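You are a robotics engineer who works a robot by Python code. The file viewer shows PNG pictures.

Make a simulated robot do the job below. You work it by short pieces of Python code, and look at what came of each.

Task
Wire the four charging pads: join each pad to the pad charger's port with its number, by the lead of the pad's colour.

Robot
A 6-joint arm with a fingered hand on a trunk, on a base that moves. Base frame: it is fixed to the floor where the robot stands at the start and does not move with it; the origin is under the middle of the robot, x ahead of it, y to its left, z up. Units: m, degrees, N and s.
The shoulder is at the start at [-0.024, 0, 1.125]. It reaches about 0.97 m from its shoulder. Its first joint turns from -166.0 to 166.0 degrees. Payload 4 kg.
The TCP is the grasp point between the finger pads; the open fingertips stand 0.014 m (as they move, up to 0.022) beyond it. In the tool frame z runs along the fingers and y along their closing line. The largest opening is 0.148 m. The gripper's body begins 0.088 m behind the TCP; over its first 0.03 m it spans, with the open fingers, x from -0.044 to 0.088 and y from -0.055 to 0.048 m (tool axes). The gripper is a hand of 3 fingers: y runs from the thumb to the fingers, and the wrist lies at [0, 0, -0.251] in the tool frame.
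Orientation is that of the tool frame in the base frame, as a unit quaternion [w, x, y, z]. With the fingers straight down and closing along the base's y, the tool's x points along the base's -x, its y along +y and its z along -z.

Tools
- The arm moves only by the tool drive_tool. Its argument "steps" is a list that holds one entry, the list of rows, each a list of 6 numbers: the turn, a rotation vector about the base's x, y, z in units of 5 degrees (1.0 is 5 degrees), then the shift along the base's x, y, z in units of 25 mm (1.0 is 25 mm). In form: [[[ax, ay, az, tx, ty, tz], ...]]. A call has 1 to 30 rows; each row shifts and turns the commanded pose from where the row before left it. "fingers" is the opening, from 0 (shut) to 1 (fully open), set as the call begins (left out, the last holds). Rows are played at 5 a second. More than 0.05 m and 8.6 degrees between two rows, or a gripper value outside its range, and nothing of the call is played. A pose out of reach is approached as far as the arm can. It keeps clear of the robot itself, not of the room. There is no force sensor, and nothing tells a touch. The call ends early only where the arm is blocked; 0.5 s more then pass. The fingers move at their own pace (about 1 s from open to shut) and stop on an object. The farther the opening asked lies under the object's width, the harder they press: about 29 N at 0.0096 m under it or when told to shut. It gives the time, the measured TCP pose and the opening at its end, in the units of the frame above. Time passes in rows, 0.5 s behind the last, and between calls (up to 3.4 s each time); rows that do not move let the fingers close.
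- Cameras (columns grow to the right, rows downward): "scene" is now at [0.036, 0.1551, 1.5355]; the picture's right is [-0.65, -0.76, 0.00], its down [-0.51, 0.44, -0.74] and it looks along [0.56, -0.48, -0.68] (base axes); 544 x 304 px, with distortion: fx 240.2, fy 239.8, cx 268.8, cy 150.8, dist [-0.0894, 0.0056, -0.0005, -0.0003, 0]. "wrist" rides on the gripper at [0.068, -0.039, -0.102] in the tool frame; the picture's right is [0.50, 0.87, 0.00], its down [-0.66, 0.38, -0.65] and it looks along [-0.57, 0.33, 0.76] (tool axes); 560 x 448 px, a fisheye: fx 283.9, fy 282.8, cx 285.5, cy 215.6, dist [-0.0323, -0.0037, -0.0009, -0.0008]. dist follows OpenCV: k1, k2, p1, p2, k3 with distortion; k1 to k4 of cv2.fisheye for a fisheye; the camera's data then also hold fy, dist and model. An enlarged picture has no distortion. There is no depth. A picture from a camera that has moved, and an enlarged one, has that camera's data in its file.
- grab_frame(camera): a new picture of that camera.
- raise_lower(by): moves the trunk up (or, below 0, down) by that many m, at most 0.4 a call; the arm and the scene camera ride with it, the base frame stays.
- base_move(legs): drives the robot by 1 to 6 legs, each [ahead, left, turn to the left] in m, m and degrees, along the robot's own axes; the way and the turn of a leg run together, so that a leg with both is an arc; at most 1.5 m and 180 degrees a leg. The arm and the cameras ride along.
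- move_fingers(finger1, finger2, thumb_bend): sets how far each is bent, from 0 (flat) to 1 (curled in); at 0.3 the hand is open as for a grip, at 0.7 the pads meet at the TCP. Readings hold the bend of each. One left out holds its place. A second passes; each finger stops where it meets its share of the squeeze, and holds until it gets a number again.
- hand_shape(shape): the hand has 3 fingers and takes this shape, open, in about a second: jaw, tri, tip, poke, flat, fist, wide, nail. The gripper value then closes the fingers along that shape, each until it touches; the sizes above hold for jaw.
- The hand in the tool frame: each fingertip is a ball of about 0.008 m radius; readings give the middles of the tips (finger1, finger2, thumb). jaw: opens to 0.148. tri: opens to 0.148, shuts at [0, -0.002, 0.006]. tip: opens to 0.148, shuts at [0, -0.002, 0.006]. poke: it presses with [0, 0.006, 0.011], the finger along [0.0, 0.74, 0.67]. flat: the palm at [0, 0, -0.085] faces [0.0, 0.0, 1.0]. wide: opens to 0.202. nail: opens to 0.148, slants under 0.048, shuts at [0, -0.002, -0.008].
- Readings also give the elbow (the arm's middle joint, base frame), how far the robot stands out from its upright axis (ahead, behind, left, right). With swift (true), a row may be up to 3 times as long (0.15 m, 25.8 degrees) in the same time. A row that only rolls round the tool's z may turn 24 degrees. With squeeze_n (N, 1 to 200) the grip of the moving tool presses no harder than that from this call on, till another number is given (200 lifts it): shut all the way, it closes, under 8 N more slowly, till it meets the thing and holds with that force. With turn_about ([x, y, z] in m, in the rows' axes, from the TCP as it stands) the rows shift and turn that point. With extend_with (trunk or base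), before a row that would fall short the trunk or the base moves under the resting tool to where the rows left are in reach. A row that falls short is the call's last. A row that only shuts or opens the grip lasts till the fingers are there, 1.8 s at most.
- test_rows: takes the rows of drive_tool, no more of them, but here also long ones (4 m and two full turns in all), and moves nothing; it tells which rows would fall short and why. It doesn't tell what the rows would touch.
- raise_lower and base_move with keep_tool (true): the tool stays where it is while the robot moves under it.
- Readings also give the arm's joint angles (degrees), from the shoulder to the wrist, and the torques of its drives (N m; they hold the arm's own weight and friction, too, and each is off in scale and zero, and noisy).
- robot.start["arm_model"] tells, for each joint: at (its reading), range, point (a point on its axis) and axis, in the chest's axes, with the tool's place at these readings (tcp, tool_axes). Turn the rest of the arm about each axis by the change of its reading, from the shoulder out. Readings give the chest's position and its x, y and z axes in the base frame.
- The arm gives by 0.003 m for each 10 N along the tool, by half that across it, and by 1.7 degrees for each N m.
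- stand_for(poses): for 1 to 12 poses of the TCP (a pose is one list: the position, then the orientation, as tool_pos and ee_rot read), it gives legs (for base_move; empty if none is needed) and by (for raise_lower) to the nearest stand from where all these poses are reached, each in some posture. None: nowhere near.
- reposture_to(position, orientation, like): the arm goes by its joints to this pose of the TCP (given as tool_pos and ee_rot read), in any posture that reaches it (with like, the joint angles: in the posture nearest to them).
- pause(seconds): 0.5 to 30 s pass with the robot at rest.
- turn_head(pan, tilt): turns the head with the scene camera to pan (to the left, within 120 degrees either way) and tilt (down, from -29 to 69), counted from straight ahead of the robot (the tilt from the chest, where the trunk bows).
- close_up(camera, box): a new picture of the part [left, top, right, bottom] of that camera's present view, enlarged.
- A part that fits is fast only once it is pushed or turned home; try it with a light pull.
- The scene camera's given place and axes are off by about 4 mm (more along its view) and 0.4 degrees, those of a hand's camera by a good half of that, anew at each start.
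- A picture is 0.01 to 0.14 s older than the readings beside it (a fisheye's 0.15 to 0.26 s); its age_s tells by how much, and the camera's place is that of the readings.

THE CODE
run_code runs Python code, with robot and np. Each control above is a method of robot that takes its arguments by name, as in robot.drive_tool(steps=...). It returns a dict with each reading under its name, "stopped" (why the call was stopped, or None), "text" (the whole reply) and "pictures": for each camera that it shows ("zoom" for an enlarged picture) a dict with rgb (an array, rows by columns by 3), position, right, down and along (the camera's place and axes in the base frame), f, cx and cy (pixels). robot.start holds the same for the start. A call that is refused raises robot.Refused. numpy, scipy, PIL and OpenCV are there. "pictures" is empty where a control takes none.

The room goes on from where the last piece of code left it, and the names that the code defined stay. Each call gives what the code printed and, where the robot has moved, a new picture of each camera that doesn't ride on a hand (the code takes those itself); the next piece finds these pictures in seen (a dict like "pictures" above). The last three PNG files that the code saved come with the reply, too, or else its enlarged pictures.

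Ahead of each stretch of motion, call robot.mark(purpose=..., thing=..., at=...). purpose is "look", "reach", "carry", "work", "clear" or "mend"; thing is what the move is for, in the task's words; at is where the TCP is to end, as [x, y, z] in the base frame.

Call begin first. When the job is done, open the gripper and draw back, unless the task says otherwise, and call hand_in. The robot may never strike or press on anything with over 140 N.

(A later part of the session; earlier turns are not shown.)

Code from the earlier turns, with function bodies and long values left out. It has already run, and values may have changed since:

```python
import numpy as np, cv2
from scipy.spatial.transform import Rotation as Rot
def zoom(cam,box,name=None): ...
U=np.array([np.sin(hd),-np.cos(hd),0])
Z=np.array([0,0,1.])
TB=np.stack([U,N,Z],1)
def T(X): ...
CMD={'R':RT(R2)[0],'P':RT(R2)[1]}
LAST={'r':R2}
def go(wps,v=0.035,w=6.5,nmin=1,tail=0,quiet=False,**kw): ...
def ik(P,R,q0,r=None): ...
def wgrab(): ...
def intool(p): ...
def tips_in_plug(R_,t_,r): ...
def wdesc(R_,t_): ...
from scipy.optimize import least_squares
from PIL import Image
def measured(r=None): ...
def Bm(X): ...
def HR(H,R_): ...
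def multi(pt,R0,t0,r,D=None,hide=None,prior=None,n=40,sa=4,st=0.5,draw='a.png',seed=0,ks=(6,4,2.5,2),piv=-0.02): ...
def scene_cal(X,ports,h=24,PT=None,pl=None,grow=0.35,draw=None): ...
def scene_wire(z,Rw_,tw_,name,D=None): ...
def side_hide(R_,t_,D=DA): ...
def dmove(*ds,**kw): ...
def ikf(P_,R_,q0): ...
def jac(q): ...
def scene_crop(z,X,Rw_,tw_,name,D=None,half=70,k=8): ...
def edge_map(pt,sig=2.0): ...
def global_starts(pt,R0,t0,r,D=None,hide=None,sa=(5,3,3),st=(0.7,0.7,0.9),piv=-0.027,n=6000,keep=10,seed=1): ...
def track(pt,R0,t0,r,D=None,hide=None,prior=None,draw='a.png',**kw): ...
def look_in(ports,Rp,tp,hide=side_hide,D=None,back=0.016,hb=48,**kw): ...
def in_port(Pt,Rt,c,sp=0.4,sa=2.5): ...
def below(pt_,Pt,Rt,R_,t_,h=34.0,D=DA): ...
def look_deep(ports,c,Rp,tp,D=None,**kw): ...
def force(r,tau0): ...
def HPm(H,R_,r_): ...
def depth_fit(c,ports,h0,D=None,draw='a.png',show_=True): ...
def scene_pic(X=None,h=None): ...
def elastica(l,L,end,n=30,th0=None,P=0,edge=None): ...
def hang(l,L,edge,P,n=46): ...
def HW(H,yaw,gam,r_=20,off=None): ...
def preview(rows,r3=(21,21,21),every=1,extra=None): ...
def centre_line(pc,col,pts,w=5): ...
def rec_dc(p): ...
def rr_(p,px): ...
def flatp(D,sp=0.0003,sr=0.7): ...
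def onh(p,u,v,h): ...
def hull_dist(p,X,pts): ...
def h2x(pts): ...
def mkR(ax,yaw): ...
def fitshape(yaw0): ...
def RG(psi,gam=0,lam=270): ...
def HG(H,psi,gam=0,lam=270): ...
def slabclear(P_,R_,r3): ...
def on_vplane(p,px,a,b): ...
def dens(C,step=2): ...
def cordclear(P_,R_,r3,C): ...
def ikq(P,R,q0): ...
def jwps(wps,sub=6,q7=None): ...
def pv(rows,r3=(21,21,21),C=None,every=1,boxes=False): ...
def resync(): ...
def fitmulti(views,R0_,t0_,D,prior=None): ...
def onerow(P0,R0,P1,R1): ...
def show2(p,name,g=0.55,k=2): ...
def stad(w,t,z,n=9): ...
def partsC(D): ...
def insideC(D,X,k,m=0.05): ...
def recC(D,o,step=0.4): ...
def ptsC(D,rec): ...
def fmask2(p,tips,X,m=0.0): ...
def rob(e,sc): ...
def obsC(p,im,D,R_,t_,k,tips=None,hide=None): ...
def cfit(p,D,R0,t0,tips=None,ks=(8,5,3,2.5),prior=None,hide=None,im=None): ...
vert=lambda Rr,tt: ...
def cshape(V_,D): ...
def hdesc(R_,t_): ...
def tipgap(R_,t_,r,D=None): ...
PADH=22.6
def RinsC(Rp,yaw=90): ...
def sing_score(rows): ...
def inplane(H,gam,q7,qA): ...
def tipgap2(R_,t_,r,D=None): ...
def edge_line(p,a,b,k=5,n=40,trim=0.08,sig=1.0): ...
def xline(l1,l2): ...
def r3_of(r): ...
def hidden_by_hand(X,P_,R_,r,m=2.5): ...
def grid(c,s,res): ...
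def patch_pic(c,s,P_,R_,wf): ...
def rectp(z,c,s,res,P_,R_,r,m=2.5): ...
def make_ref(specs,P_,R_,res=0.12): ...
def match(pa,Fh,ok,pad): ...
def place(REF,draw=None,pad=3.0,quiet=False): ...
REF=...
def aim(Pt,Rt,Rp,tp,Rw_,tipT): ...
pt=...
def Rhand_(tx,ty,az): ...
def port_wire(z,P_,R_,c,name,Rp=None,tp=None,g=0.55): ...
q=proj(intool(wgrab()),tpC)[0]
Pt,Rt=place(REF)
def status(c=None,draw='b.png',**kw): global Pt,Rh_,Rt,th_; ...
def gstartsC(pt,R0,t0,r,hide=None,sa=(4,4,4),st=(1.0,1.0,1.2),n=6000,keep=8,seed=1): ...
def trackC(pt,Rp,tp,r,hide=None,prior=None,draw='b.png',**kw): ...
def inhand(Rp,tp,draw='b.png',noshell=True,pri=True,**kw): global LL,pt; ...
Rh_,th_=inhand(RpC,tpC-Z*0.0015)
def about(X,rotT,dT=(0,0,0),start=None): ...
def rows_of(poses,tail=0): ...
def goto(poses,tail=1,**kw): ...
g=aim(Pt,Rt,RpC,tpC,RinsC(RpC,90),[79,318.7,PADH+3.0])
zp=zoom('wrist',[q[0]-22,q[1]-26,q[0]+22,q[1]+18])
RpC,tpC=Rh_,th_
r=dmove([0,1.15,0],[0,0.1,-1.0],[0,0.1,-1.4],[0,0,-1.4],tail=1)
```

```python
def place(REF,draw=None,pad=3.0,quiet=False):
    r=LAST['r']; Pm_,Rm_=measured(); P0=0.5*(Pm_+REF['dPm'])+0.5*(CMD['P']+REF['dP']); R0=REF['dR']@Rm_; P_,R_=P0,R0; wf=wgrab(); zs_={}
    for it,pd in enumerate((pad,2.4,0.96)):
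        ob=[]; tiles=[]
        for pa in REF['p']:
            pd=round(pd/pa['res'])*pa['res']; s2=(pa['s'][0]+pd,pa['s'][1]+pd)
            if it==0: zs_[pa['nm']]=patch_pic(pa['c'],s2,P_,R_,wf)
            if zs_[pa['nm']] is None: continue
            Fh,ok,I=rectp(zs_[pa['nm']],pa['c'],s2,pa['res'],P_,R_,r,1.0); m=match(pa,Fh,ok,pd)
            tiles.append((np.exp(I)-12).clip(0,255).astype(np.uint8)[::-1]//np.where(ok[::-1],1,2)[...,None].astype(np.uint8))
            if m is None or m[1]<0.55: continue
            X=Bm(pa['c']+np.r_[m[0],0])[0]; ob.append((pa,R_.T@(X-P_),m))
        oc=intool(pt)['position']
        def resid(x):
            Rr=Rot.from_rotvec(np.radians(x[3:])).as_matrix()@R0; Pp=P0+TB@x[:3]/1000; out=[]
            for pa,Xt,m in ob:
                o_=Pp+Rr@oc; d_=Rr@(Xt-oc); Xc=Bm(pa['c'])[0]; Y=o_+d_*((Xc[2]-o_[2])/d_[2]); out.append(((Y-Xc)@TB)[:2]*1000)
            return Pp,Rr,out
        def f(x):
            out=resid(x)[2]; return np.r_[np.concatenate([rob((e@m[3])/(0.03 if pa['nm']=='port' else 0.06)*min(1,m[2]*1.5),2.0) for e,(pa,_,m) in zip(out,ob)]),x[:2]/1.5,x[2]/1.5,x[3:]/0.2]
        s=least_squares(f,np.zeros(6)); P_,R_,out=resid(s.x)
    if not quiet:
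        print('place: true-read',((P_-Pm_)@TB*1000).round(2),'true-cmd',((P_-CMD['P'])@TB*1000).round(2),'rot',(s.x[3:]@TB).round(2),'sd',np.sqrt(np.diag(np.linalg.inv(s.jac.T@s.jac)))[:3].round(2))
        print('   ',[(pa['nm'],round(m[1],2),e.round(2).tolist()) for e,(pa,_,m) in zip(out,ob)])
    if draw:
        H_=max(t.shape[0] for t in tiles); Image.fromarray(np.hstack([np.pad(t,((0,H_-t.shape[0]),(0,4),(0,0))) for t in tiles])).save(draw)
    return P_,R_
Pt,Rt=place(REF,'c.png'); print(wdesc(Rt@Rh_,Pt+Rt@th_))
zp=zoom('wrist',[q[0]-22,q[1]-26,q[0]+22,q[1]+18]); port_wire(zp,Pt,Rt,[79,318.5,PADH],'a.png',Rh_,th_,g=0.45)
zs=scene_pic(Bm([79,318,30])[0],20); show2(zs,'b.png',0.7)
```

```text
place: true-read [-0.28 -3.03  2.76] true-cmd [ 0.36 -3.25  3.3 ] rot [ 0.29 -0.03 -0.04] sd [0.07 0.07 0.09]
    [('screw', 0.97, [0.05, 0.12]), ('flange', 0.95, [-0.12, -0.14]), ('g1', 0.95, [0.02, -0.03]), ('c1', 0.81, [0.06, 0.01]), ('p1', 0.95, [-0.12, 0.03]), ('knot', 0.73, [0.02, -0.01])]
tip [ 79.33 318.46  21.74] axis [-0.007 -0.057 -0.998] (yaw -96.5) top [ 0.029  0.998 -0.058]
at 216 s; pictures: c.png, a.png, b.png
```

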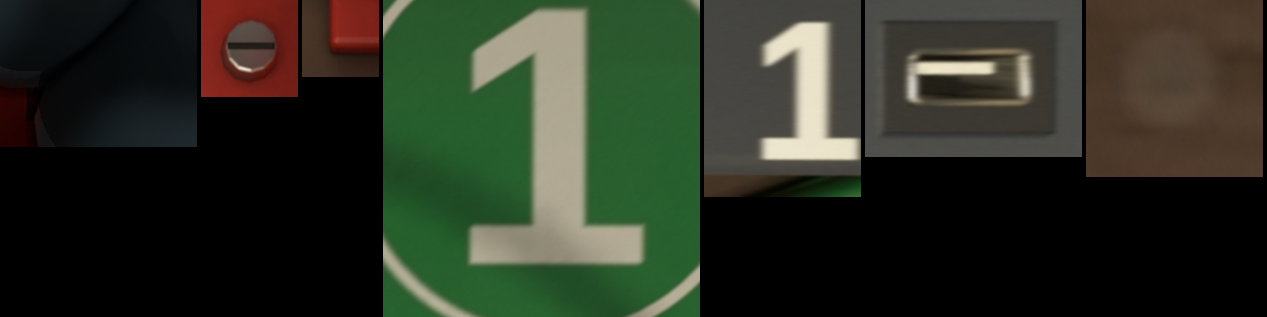

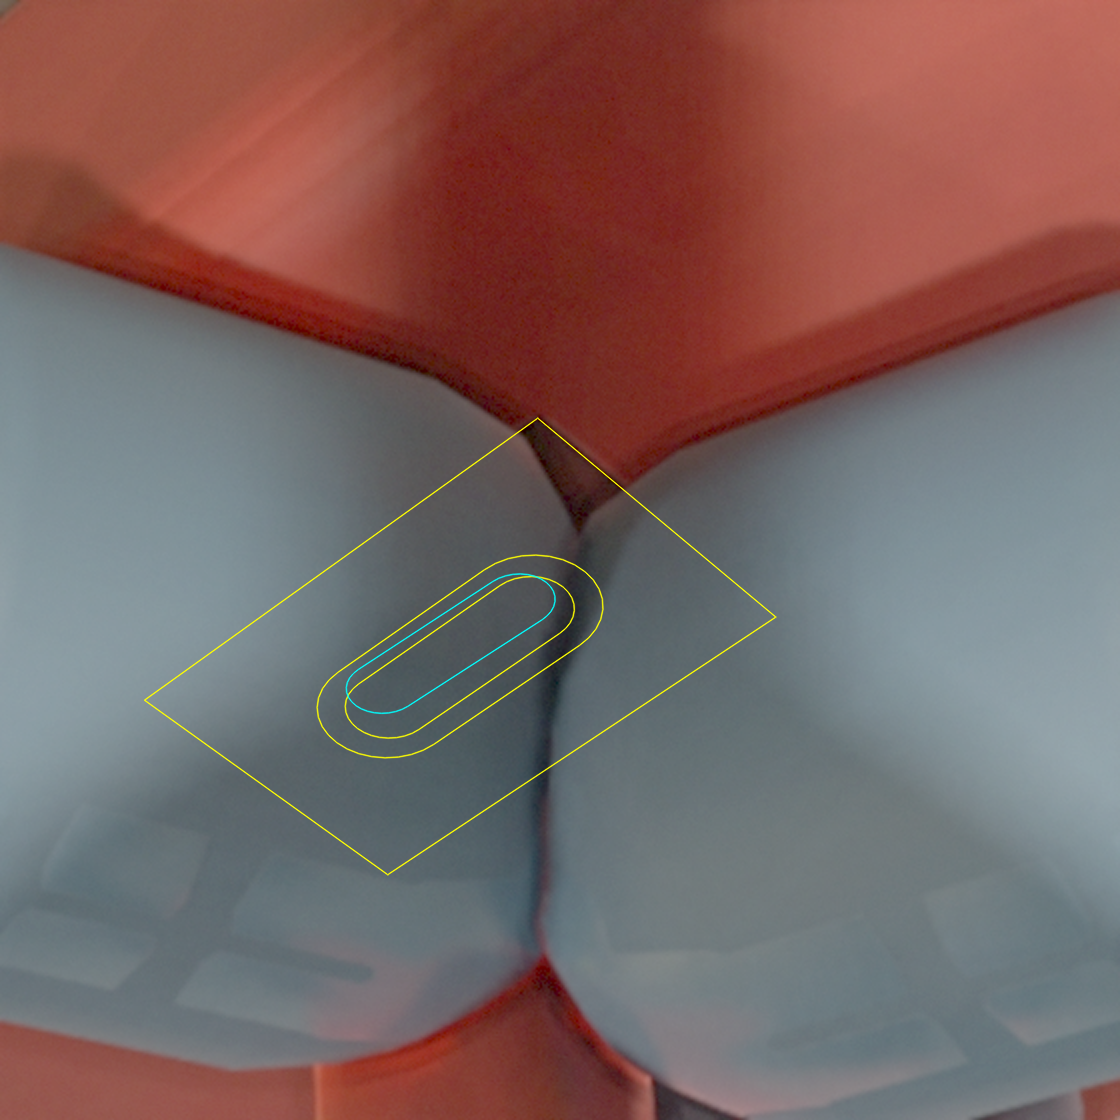

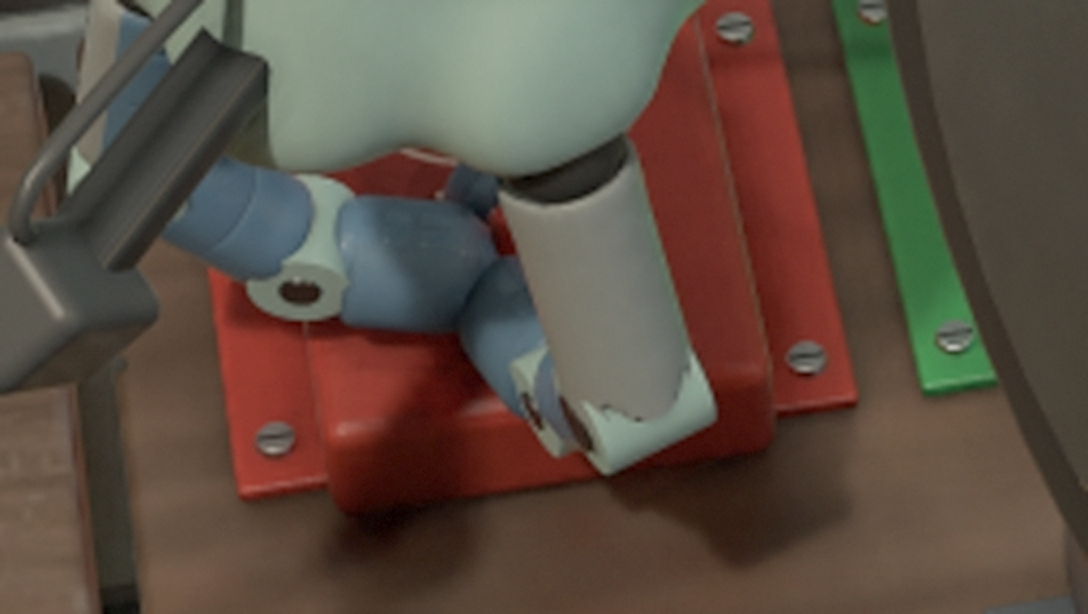

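```python
robot.mark(purpose='mend',thing="red lead's small plug at pad 3",at=[float(x) for x in CMD['P']+Z*0.004])
RpC,tpC=Rh_,th_; X=Pt+Rt@th_
# axis now leans 3.3 deg (nose to the front); turn about u so that the nose swings back
r=goto([about(X,[0,0,0],[0,0,2.2]),about(X,[0.5,0,0],[0,0,4.2]),about(X,[2.5,0,0.5],[-0.1,0.2,4.6]),about(X,[4.5,0,1.0],[-0.1,0.4,4.6])],tail=2,squeeze_n=4); status()
```

```text
t 217.3 tcp(T) [ 72.8248 323.9171  29.1   ] err mm(T) [ 0.3982  0.2319 -0.8071] rot err [ 0.1827  0.1288 -0.0756] stopped None
 bend [0.76, 0.74, 0.62] tips [[0.0063, 0.0033, -0.0096], [-0.0067, 0.0067, -0.0079], [0.001, -0.0102, -0.0077]] 
 q [-15.1, 58.7, 0.0, 59.1, -10.2, 44.1, 1.3] tau [0.87, -25.8, 0.62, -6.26, -0.1, -0.37, -0.06]
place: true-read [ 0.12 -2.63  2.03] true-cmd [ 0.52 -2.4   1.22] rot [ 0.2  -0.09  0.07] sd [0.07 0.07 0.08]
    [('screw', 0.94, [0.05, 0.2]), ('flange', 0.88, [-0.12, -0.23]), ('g1', 0.96, [0.02, -0.04]), ('c1', 0.86, [0.08, 0.06]), ('p1', 0.95, [-0.1, -0.01]), ('knot', 0.72, [0.0, -0.01])]
   tool tip [-4.59 -4.78  7.35] axis tilt x 5.90 y -6.43 normal az 111.7 85 121
   tool tip [-4.6  -4.78  7.36] axis tilt x 5.90 y -6.43 normal az 111.8 85 121
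   tool tip [-4.6  -4.77  7.35] axis tilt x 5.90 y -6.42 normal az 111.8 85 121
tip [ 79.17 319.97  23.55] axis [-0.021  0.073 -0.997] (yaw 106.4) top [0.031 0.997 0.072]
 rigid: [ 79.38 319.73  24.25] force [ 0.2 -0.4  2. ]
at 217 s; pictures: scene, b.png
```

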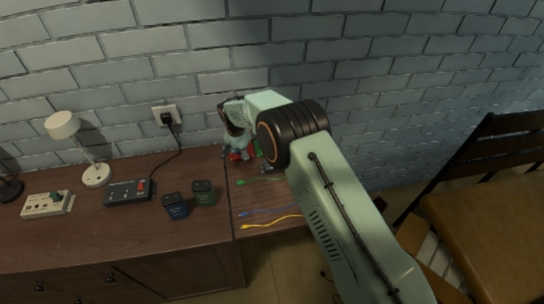

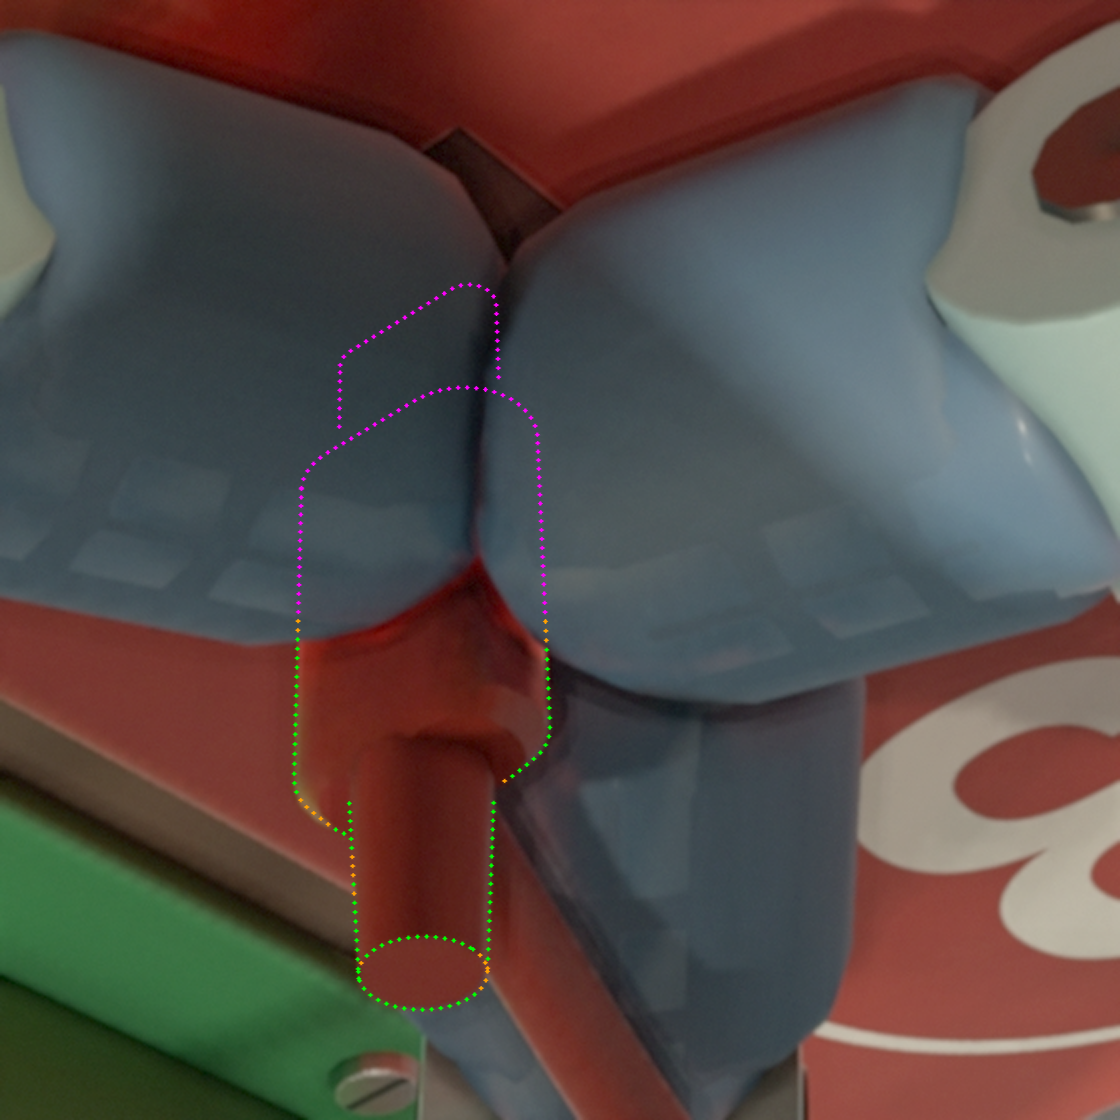

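```python
robot.mark(purpose='work',thing="red lead's small plug into pad 3",at=[float(x) for x in CMD['P']-Z*0.009])
RpC,tpC=Rh_,th_
r=dmove([0.1,-0.3,-0.7],[0,0,-0.5],tail=1); status(); TAU0=r['joint torques']
```

```text
t 218.0 tcp(T) [ 73.7652 323.5772  28.5   ] err mm(T) [ 1.2386  0.192  -0.2071] rot err [ 0.1827  0.1288 -0.0756] stopped None
 bend [0.75, 0.74, 0.62] tips [[0.0063, 0.0033, -0.0096], [-0.0069, 0.0064, -0.0085], [0.001, -0.0102, -0.0077]] 
 q [-15.1, 58.8, 0.0, 59.0, -10.2, 44.1, 1.3] tau [0.43, -26.02, 0.14, -6.09, -0.15, -0.39, -0.09]
place: true-read [-0.83 -2.66  1.31] true-cmd [ 0.41 -2.47  1.1 ] rot [ 0.13 -0.09  0.05] sd [0.07 0.07 0.08]
    [('screw', 0.94, [0.08, 0.2]), ('flange', 0.86, [-0.11, -0.24]), ('g1', 0.95, [0.01, -0.02]), ('c1', 0.85, [0.08, 0.05]), ('p1', 0.94, [-0.13, -0.03]), ('knot', 0.74, [0.01, -0.01])]
   tool tip [-4.86 -4.57  6.8 ] axis tilt x 4.21 y -5.89 normal az 113.0 87 121
   tool tip [-4.86 -4.58  6.8 ] axis tilt x 4.20 y -5.90 normal az 113.0 86 120
   tool tip [-4.49 -4.78  6.93] axis tilt x 5.14 y -6.39 normal az 113.0 86 120
tip [ 79.32 319.75  22.84] axis [ 0.003  0.091 -0.996] (yaw 88.0) top [0.052 0.994 0.091]
 rigid: [ 79.16 319.59  22.23] force [ 0.  -0.1  2. ]
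at 218 s; pictures: scene, b.png
```

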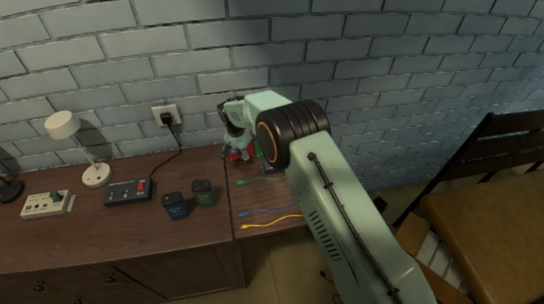

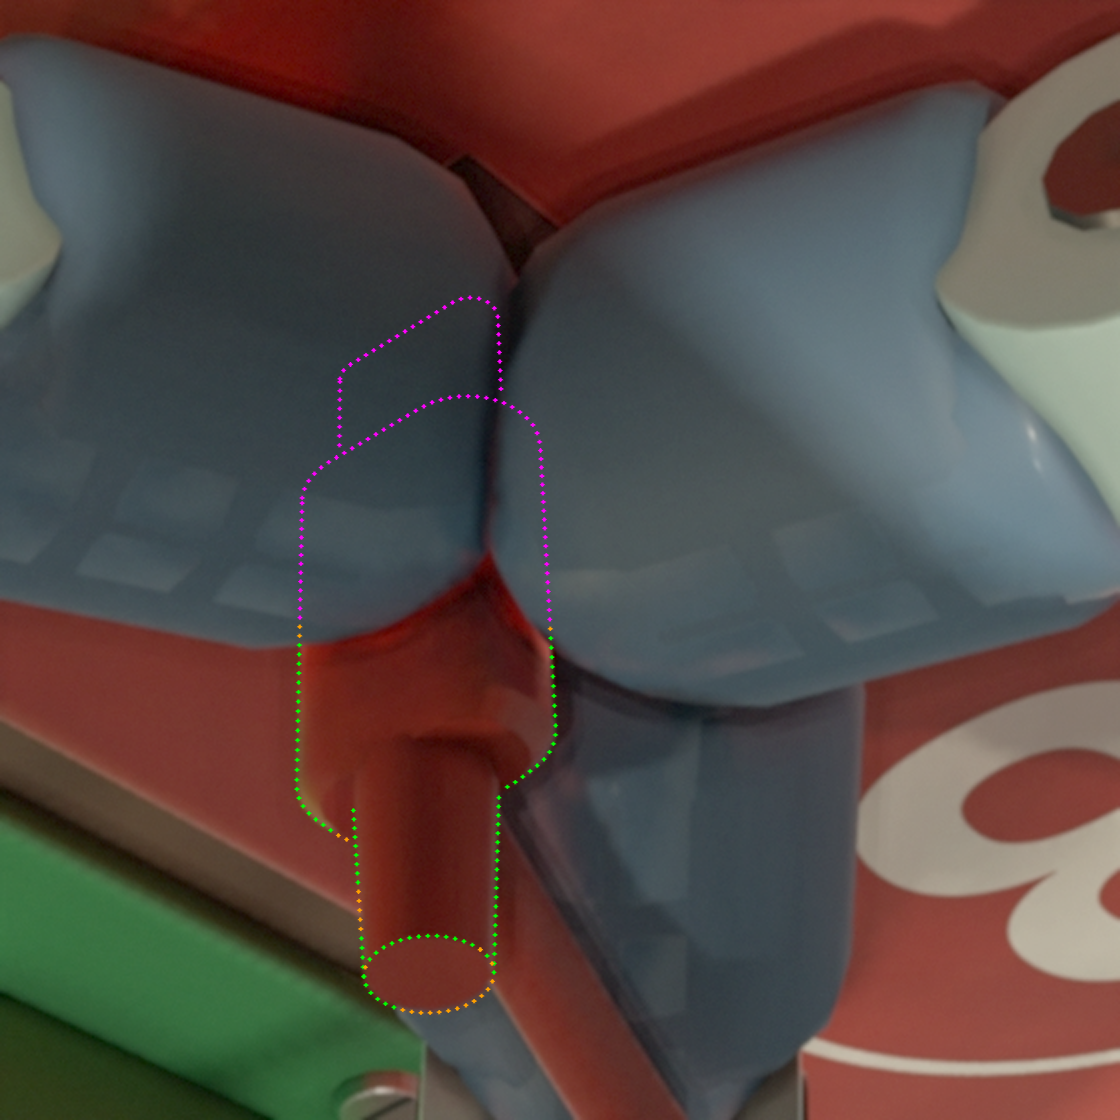

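```python
RpC,tpC=Rh_,th_
r=dmove([0.1,-0.45,0],[0,0,-1.0],[0,0,-1.2],[0,0,-1.0],tail=1); status()
```

```text
t 219.1 tcp(T) [ 71.9988 322.5143  28.    ] err mm(T) [-0.6278 -0.4209  2.4929] rot err [ 0.1898 -0.1362 -0.0195] stopped None
 bend [0.75, 0.74, 0.62] tips [[0.0063, 0.0033, -0.0096], [-0.0072, 0.0067, -0.0092], [-0.0003, -0.01, -0.0088]] 
 q [-15.2, 59.0, 0.0, 59.1, -10.3, 43.9, 1.5] tau [1.46, -23.41, 0.15, -5.48, -0.33, -0.68, -0.05]
place: true-read [ 0.52 -2.53  0.76] true-cmd [-0.1  -2.96  3.26] rot [ 0.14  0.15 -0.02] sd [0.07 0.08 0.08]
    [('screw', 0.94, [0.07, 0.16]), ('flange', 0.85, [-0.12, -0.26]), ('g1', 0.95, [0.0, -0.01]), ('c1', 0.85, [0.07, 0.04]), ('p1', 0.93, [-0.1, -0.04]), ('knot', 0.73, [0.05, -0.01])]
   tool tip [-5.19 -5.13  6.66] axis tilt x 4.44 y -10.41 normal az 108.7 83 118
   tool tip [-5.38 -5.43  6.48] axis tilt x 3.80 y -10.77 normal az 114.7 84 120
   tool tip [-5.4  -5.42  6.49] axis tilt x 3.79 y -10.77 normal az 114.7 84 120
tip [ 79.41 318.38  21.86] axis [ 0.026  0.016 -1.   ] (yaw 30.5) top [-0.018  1.     0.015]
 rigid: [ 78.91 318.81  21.8 ] force [2.6 0.  4.5]
at 219 s; pictures: scene, b.png
```

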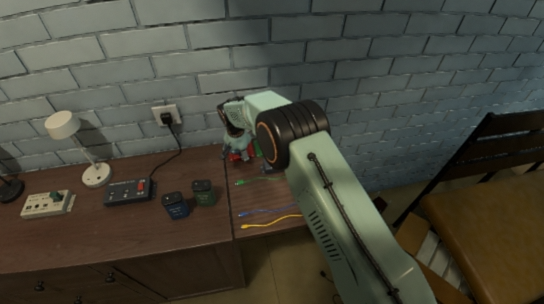

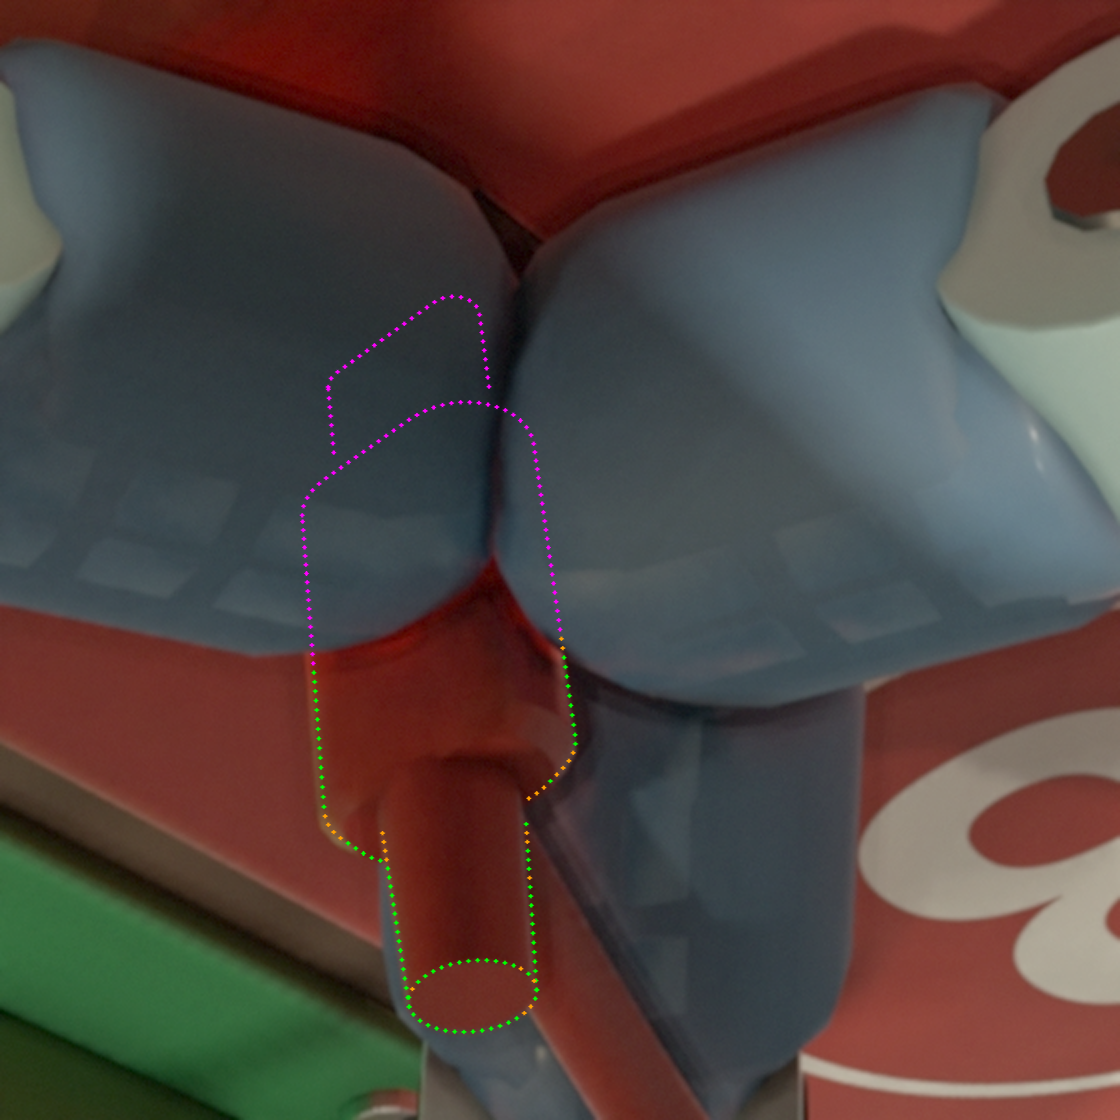

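```python
RpC,tpC=Rh_,th_
r=dmove([0,0,0],[0.1,0.1,-1.0],[0.1,0.1,-1.0],[0.1,0.1,-1.0],tail=0,squeeze_n=8); status()
print(tips_in_plug(Rh_,th_,r).round(1))
```

```text
t 220.2 tcp(T) [ 73.0587 323.152   26.4   ] err mm(T) [ 0.1321 -0.0832  3.8929] rot err [ 0.1898 -0.1362 -0.0195] stopped None
 bend [0.76, 0.75, 0.62] tips [[0.0051, 0.0017, -0.0091], [-0.0072, 0.0067, -0.0092], [-0.0003, -0.01, -0.0088]] 
 q [-15.2, 59.2, 0.0, 58.9, -10.4, 43.9, 1.6] tau [2.72, -21.67, 0.37, -6.28, -0.58, -1.22, -0.12]
place: true-read [-1.01 -3.93  0.54] true-cmd [-0.88 -4.01  4.43] rot [ 0.15  0.09 -0.08] sd [0.07 0.08 0.09]
    [('screw', 0.94, [0.07, 0.24]), ('flange', 0.82, [-0.14, -0.22]), ('g1', 0.95, [0.03, -0.03]), ('c1', 0.84, [0.11, 0.09]), ('p1', 0.93, [-0.14, -0.02]), ('knot', 0.74, [0.02, -0.01])]
   tool tip [-6.24 -4.52  5.24] axis tilt x -0.89 y -8.72 normal az 114.1 86 118
   tool tip [-6.3  -4.49  5.2 ] axis tilt x -1.07 y -8.62 normal az 113.8 86 120
   tool tip [-6.23 -4.52  5.23] axis tilt x -0.91 y -8.69 normal az 114.1 85 118
tip [ 79.66 318.22  21.65] axis [ 0.105  0.075 -0.992] (yaw 35.5) top [0.073 0.994 0.083]
 rigid: [ 78.94 317.62  20.04] force [6.1 0.2 6.9]
[[ 11.8  -0.9 -15.3]
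 [  2.5   8.6 -16. ]
 [  2.2  -9.2 -13.1]]
at 220 s; pictures: scene, b.png
```

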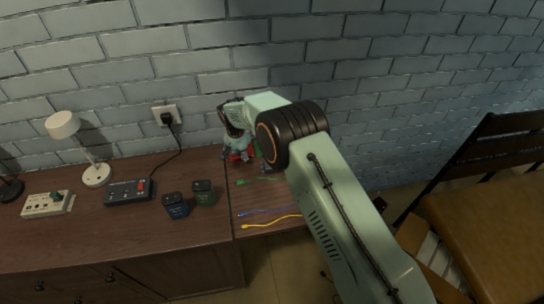

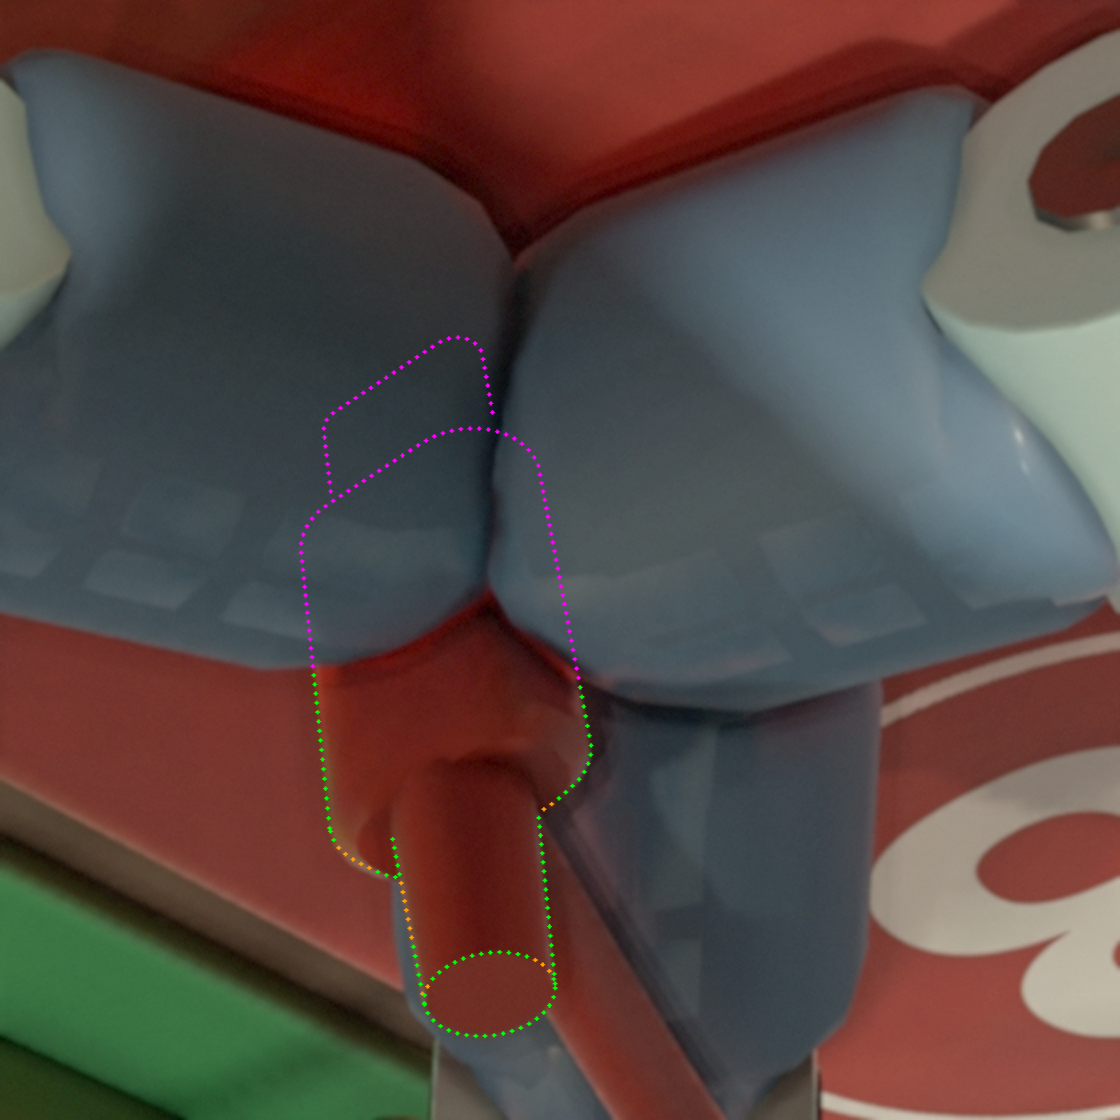

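```python
RpC,tpC=Rh_,th_
r=dmove([1.0,0.4,0.6],[1.0,0.4,0.4],[1.0,0.1,0],tail=1,squeeze_n=6); status()
print(tips_in_plug(Rh_,th_,r).round(1))
```

```text
t 221.0 tcp(T) [ 74.6235 322.4802  26.3   ] err mm(T) [-1.3031 -1.655   2.7929] rot err [ 0.1319  0.0268 -0.0872] stopped None
 bend [0.76, 0.75, 0.62] tips [[0.0051, 0.0017, -0.0091], [-0.0053, 0.0069, -0.0081], [-0.0003, -0.01, -0.0088]] 
 q [-15.0, 59.1, 0.0, 59.1, -10.2, 43.9, 1.2] tau [4.22, -22.9, 0.4, -5.95, -0.83, -0.95, -0.15]
place: true-read [-0.77 -2.64  1.09] true-cmd [-2.08 -4.29  3.88] rot [ 0.18 -0.06  0.02] sd [0.06 0.07 0.08]
    [('screw', 0.94, [0.06, 0.21]), ('flange', 0.84, [-0.12, -0.21]), ('g1', 0.95, [0.02, -0.04]), ('c1', 0.84, [0.09, 0.08]), ('p1', 0.94, [-0.12, -0.02]), ('knot', 0.74, [0.01, -0.01])]
   tool tip [-5.43 -4.8   5.13] axis tilt x 1.92 y -8.93 normal az 111.8 84 118
   tool tip [-5.43 -4.8   5.13] axis tilt x 1.94 y -8.91 normal az 111.8 84 119
   tool tip [-5.43 -4.8   5.13] axis tilt x 1.92 y -8.93 normal az 111.8 83 118
tip [ 80.8  318.3   22.07] axis [ 0.06   0.055 -0.997] (yaw 42.4) top [0.034 0.998 0.057]
 rigid: [ 81.46 318.84  22.1 ] force [ 6.  -2.   5.8]
[[ 11.8  -0.1 -14.7]
 [  4.1   8.6 -14.9]
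 [  2.5  -8.8 -12.8]]
at 221 s; pictures: scene, b.png
```

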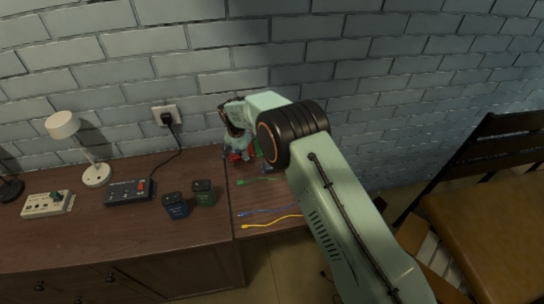

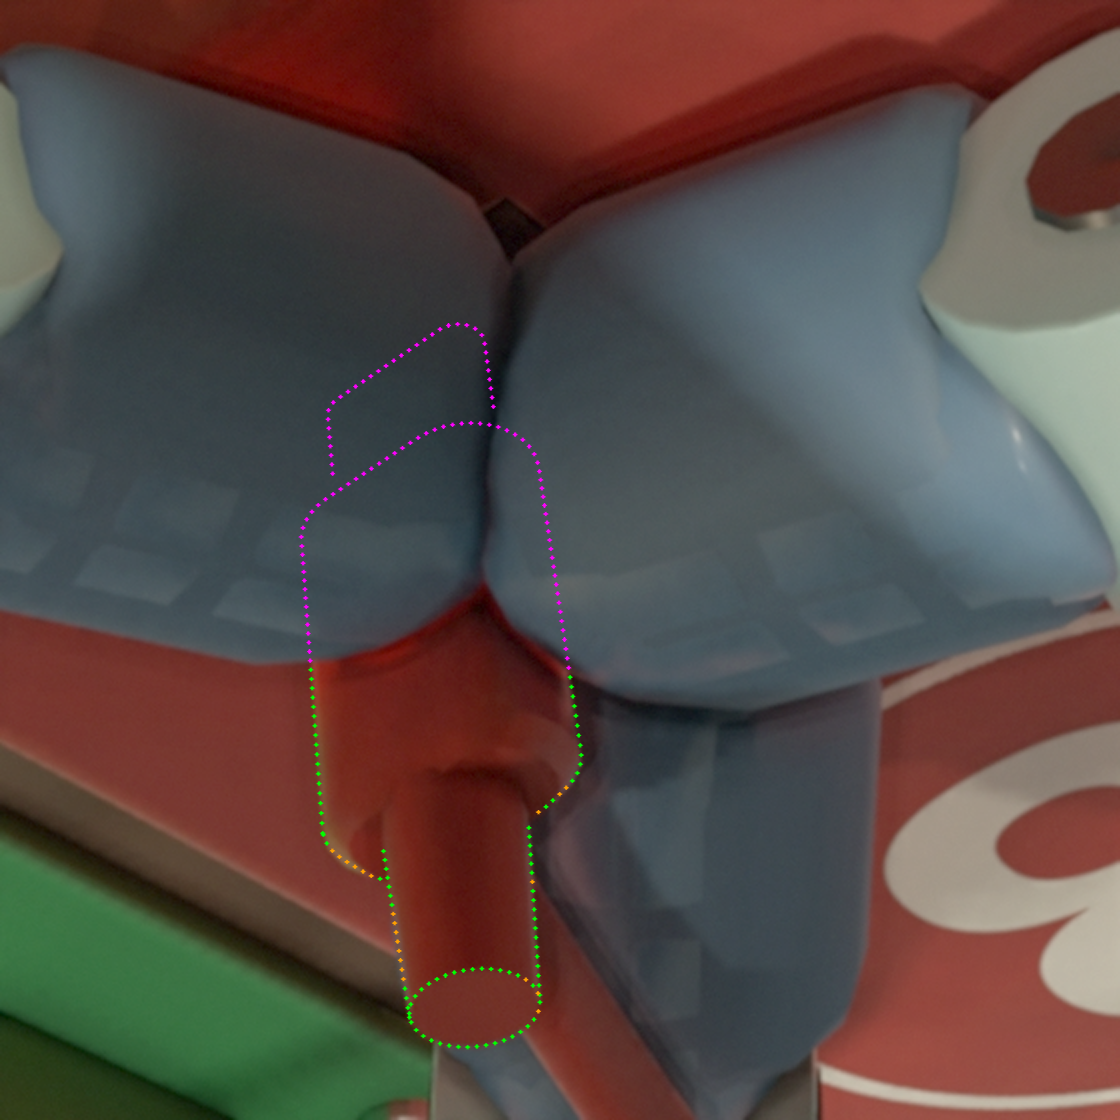

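```python
robot.mark(purpose='mend',thing="red lead's small plug at pad 3",at=[float(x) for x in CMD['P']+TB@np.array([-0.0048,-0.0018,0.004])])
RpC,tpC=Rh_,th_
r=dmove([-2,-1,2.0],[-1.5,-0.7,2.1],[-1.3,0,0],tail=2,squeeze_n=4); status()
print(tips_in_plug(Rh_,th_,r).round(1))
```

```text
t 222.1 tcp(T) [ 72.1023 322.8596  27.8   ] err mm(T) [0.9758 0.4244 0.1929] rot err [ 0.1319  0.0268 -0.0872] stopped None
 bend [0.76, 0.74, 0.62] tips [[0.0063, 0.0015, -0.0108], [-0.0059, 0.007, -0.0082], [-0.0006, -0.0102, -0.008]] 
 q [-15.2, 58.9, 0.0, 59.2, -10.3, 44.0, 1.5] tau [0.55, -26.23, 0.06, -7.0, -0.09, -1.05, -0.07]
place: true-read [-0.12 -3.25  0.75] true-cmd [ 0.86 -2.82  0.94] rot [ 0.16 -0.04  0.03] sd [0.07 0.07 0.08]
    [('screw', 0.94, [0.07, 0.24]), ('flange', 0.84, [-0.14, -0.27]), ('g1', 0.95, [0.03, -0.04]), ('c1', 0.85, [0.1, 0.08]), ('p1', 0.94, [-0.12, -0.02]), ('knot', 0.74, [-0.0, -0.01])]
   tool tip [-6.62 -5.42  6.73] axis tilt x -0.52 y -10.27 normal az 114.8 82 113
   tool tip [-6.58 -5.44  6.74] axis tilt x -0.43 y -10.33 normal az 114.8 82 113
   tool tip [-6.58 -5.44  6.74] axis tilt x -0.43 y -10.33 normal az 114.8 82 113
tip [ 80.32 318.23  21.69] axis [ 0.107  0.046 -0.993] (yaw 23.4) top [0.084 0.995 0.056]
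 rigid: [ 78.93 318.07  23.24] force [2.5 1.5 0.9]
[[ 13.1  -1.9 -18.6]
 [  4.5   8.5 -16.9]
 [  2.3  -9.1 -13.7]]
at 222 s; pictures: scene, b.png
```

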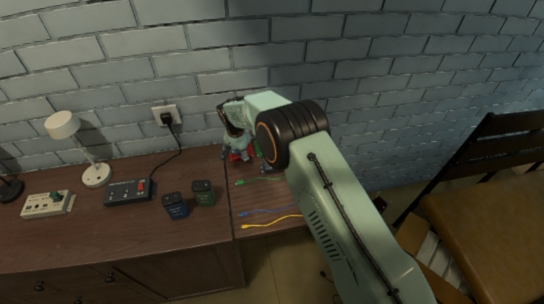

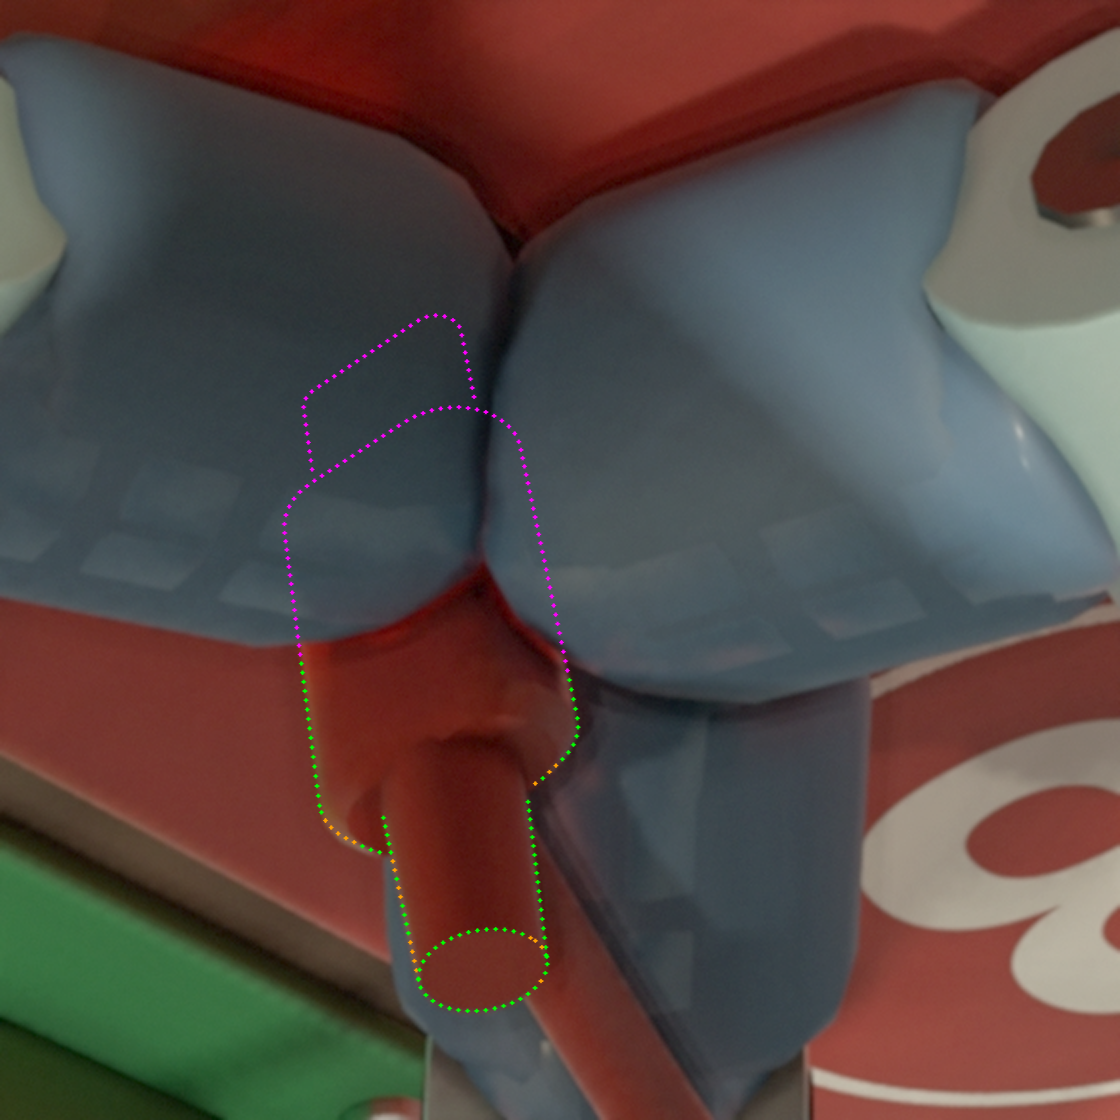

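```python
RpC,tpC=Rh_,th_; X=Pt+Rt@th_
r=goto([about(X,[0,0,0.5],[-0.5,0.1,0.7]),about(X,[0,0,1.2],[-1.3,0.2,0.7]),about(X,[0,0,2],[-2.1,0.2,0.5])],tail=1); status()
print(tips_in_plug(Rh_,th_,r).round(1))
```

```text
t 223.0 tcp(T) [ 69.9028 322.1872  28.4   ] err mm(T) [ 0.9194 -0.1564  0.2929] rot err [-0.003  -0.1328 -0.0679] stopped None
 bend [0.76, 0.74, 0.62] tips [[0.0046, 0.0025, -0.0097], [-0.0059, 0.007, -0.0082], [-0.0006, -0.0102, -0.008]] 
 q [-15.3, 59.0, 0.0, 58.8, -9.9, 44.2, -0.7] tau [0.28, -26.4, 0.5, -7.53, -0.01, -1.3, -0.17]
place: true-read [ 0.4  -2.56  0.54] true-cmd [ 1.32 -2.71  0.83] rot [ 0.21  0.11 -0.61] sd [0.07 0.08 0.08]
    [('screw', 0.94, [0.08, 0.22]), ('flange', 0.83, [-0.12, -0.25]), ('g1', 0.95, [0.03, -0.03]), ('c1', 0.87, [0.09, 0.1]), ('p1', 0.93, [-0.09, -0.02]), ('knot', 0.74, [-0.04, -0.02])]
   tool tip [-7.43 -5.9   6.82] axis tilt x -2.89 y -11.21 normal az 118.5 89 110
   tool tip [-7.43 -5.9   6.82] axis tilt x -2.89 y -11.21 normal az 118.6 89 110
   tool tip [-7.43 -5.9   6.82] axis tilt x -2.90 y -11.20 normal az 118.5 89 110
tip [ 79.6  318.31  21.98] axis [ 0.151  0.047 -0.987] (yaw 17.2) top [0.125 0.99  0.066]
 rigid: [ 78.67 318.44  22.08] force [3.1 2.3 0.8]
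[[ 12.2  -0.8 -18.4]
 [  5.2   8.3 -17.3]
 [  2.   -9.2 -14. ]]
at 223 s; pictures: scene, b.png
```

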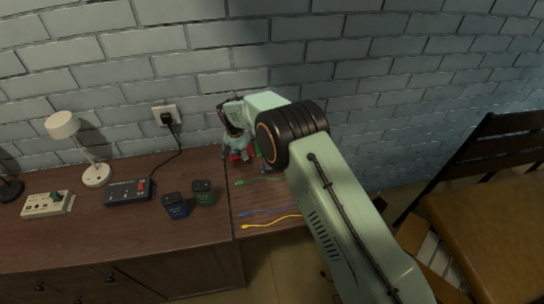

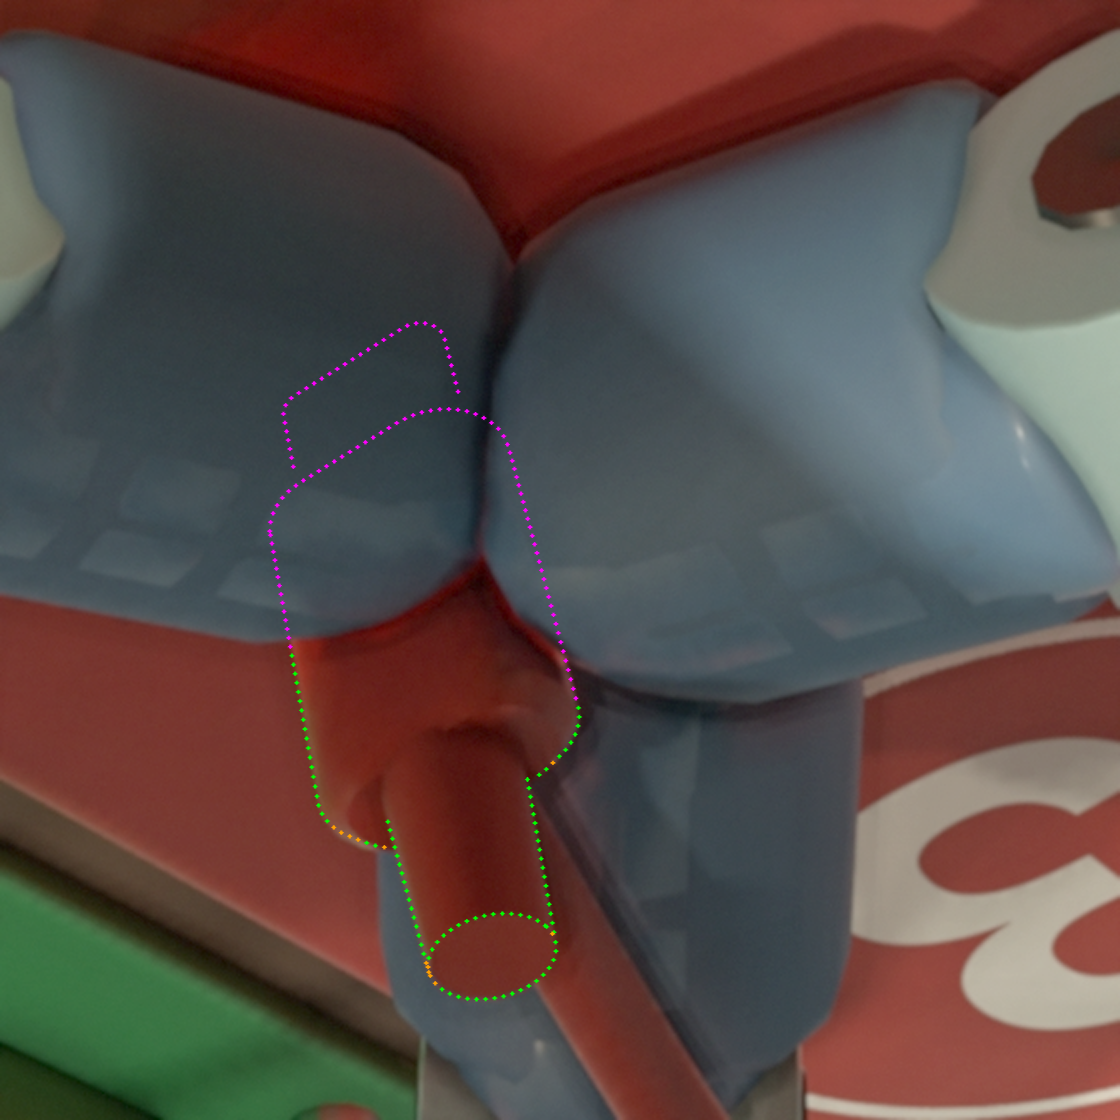

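```python
robot.mark(purpose='work',thing="red lead's small plug into pad 3",at=[float(x) for x in CMD['P']-Z*0.007])
RpC,tpC=Rh_,th_; X=Pt+Rt@th_; xw=(Rt@Rh_)[:,0]; xw=xw*np.sign(xw@U); XL=X-xw*0.0041; print(T(XL)*1000)
r=goto([about(XL,[0,1,4],[-0.5,0,0]),about(XL,[-1,2,8],[-1.1,0.1,0]),about(XL,[-1.5,2.5,8.5],[-1.5,0.2,-0.7]),about(XL,[-1.5,3,8.5],[-1.6,0.3,-1.7]),about(XL,[-1.5,3,8.5],[-1.6,0.4,-2.8])],tail=0); status()
print(tips_in_plug(Rh_,th_,r).round(1))
```

```text
[ 75.5771 318.8541  21.3956]
t 224.3 tcp(T) [ 67.7935 322.588   25.9   ] err mm(T) [0.0818 0.4029 0.3379] rot err [ 0.0046 -0.2542 -0.4406] stopped None
 bend [0.76, 0.74, 0.62] tips [[0.0054, 0.0028, -0.011], [-0.0074, 0.0065, -0.0085], [-0.0006, -0.0102, -0.008]] 
 q [-13.7, 59.2, 0.0, 58.4, -2.4, 44.3, -15.1] tau [0.27, -24.37, 0.71, -6.76, -0.08, -1.46, -0.11]
place: true-read [ 0.8  -3.78  2.59] true-cmd [ 0.89 -3.38  2.92] rot [0.1  0.02 0.05] sd [0.07 0.08 0.08]
    [('screw', 0.94, [-0.03, 0.22]), ('flange', 0.8, [-0.02, -0.21]), ('g1', 0.96, [-0.02, 0.02]), ('p1', 0.93, [0.04, -0.02]), ('knot', 0.76, [0.07, 0.01])]
   tool tip [-8.16 -6.62  5.98] axis tilt x -6.11 y -13.11 normal az 123.1 88 111
   tool tip [-8.18 -6.6   5.98] axis tilt x -6.17 y -13.07 normal az 122.9 88 111
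   tool tip [-8.2  -6.59  5.98] axis tilt x -6.21 y -13.06 normal az 122.7 87 110
tip [ 78.68 318.29  21.84] axis [ 0.161  0.036 -0.986] (yaw 12.5) top [0.054 0.997 0.045]
 rigid: [ 77.65 318.69  21.11] force [4.3 2.9 4.3]
[[ 12.5  -1.8 -20. ]
 [  4.3   8.5 -17.1]
 [  1.5  -8.9 -13.5]]
at 224 s; pictures: scene, b.png
```

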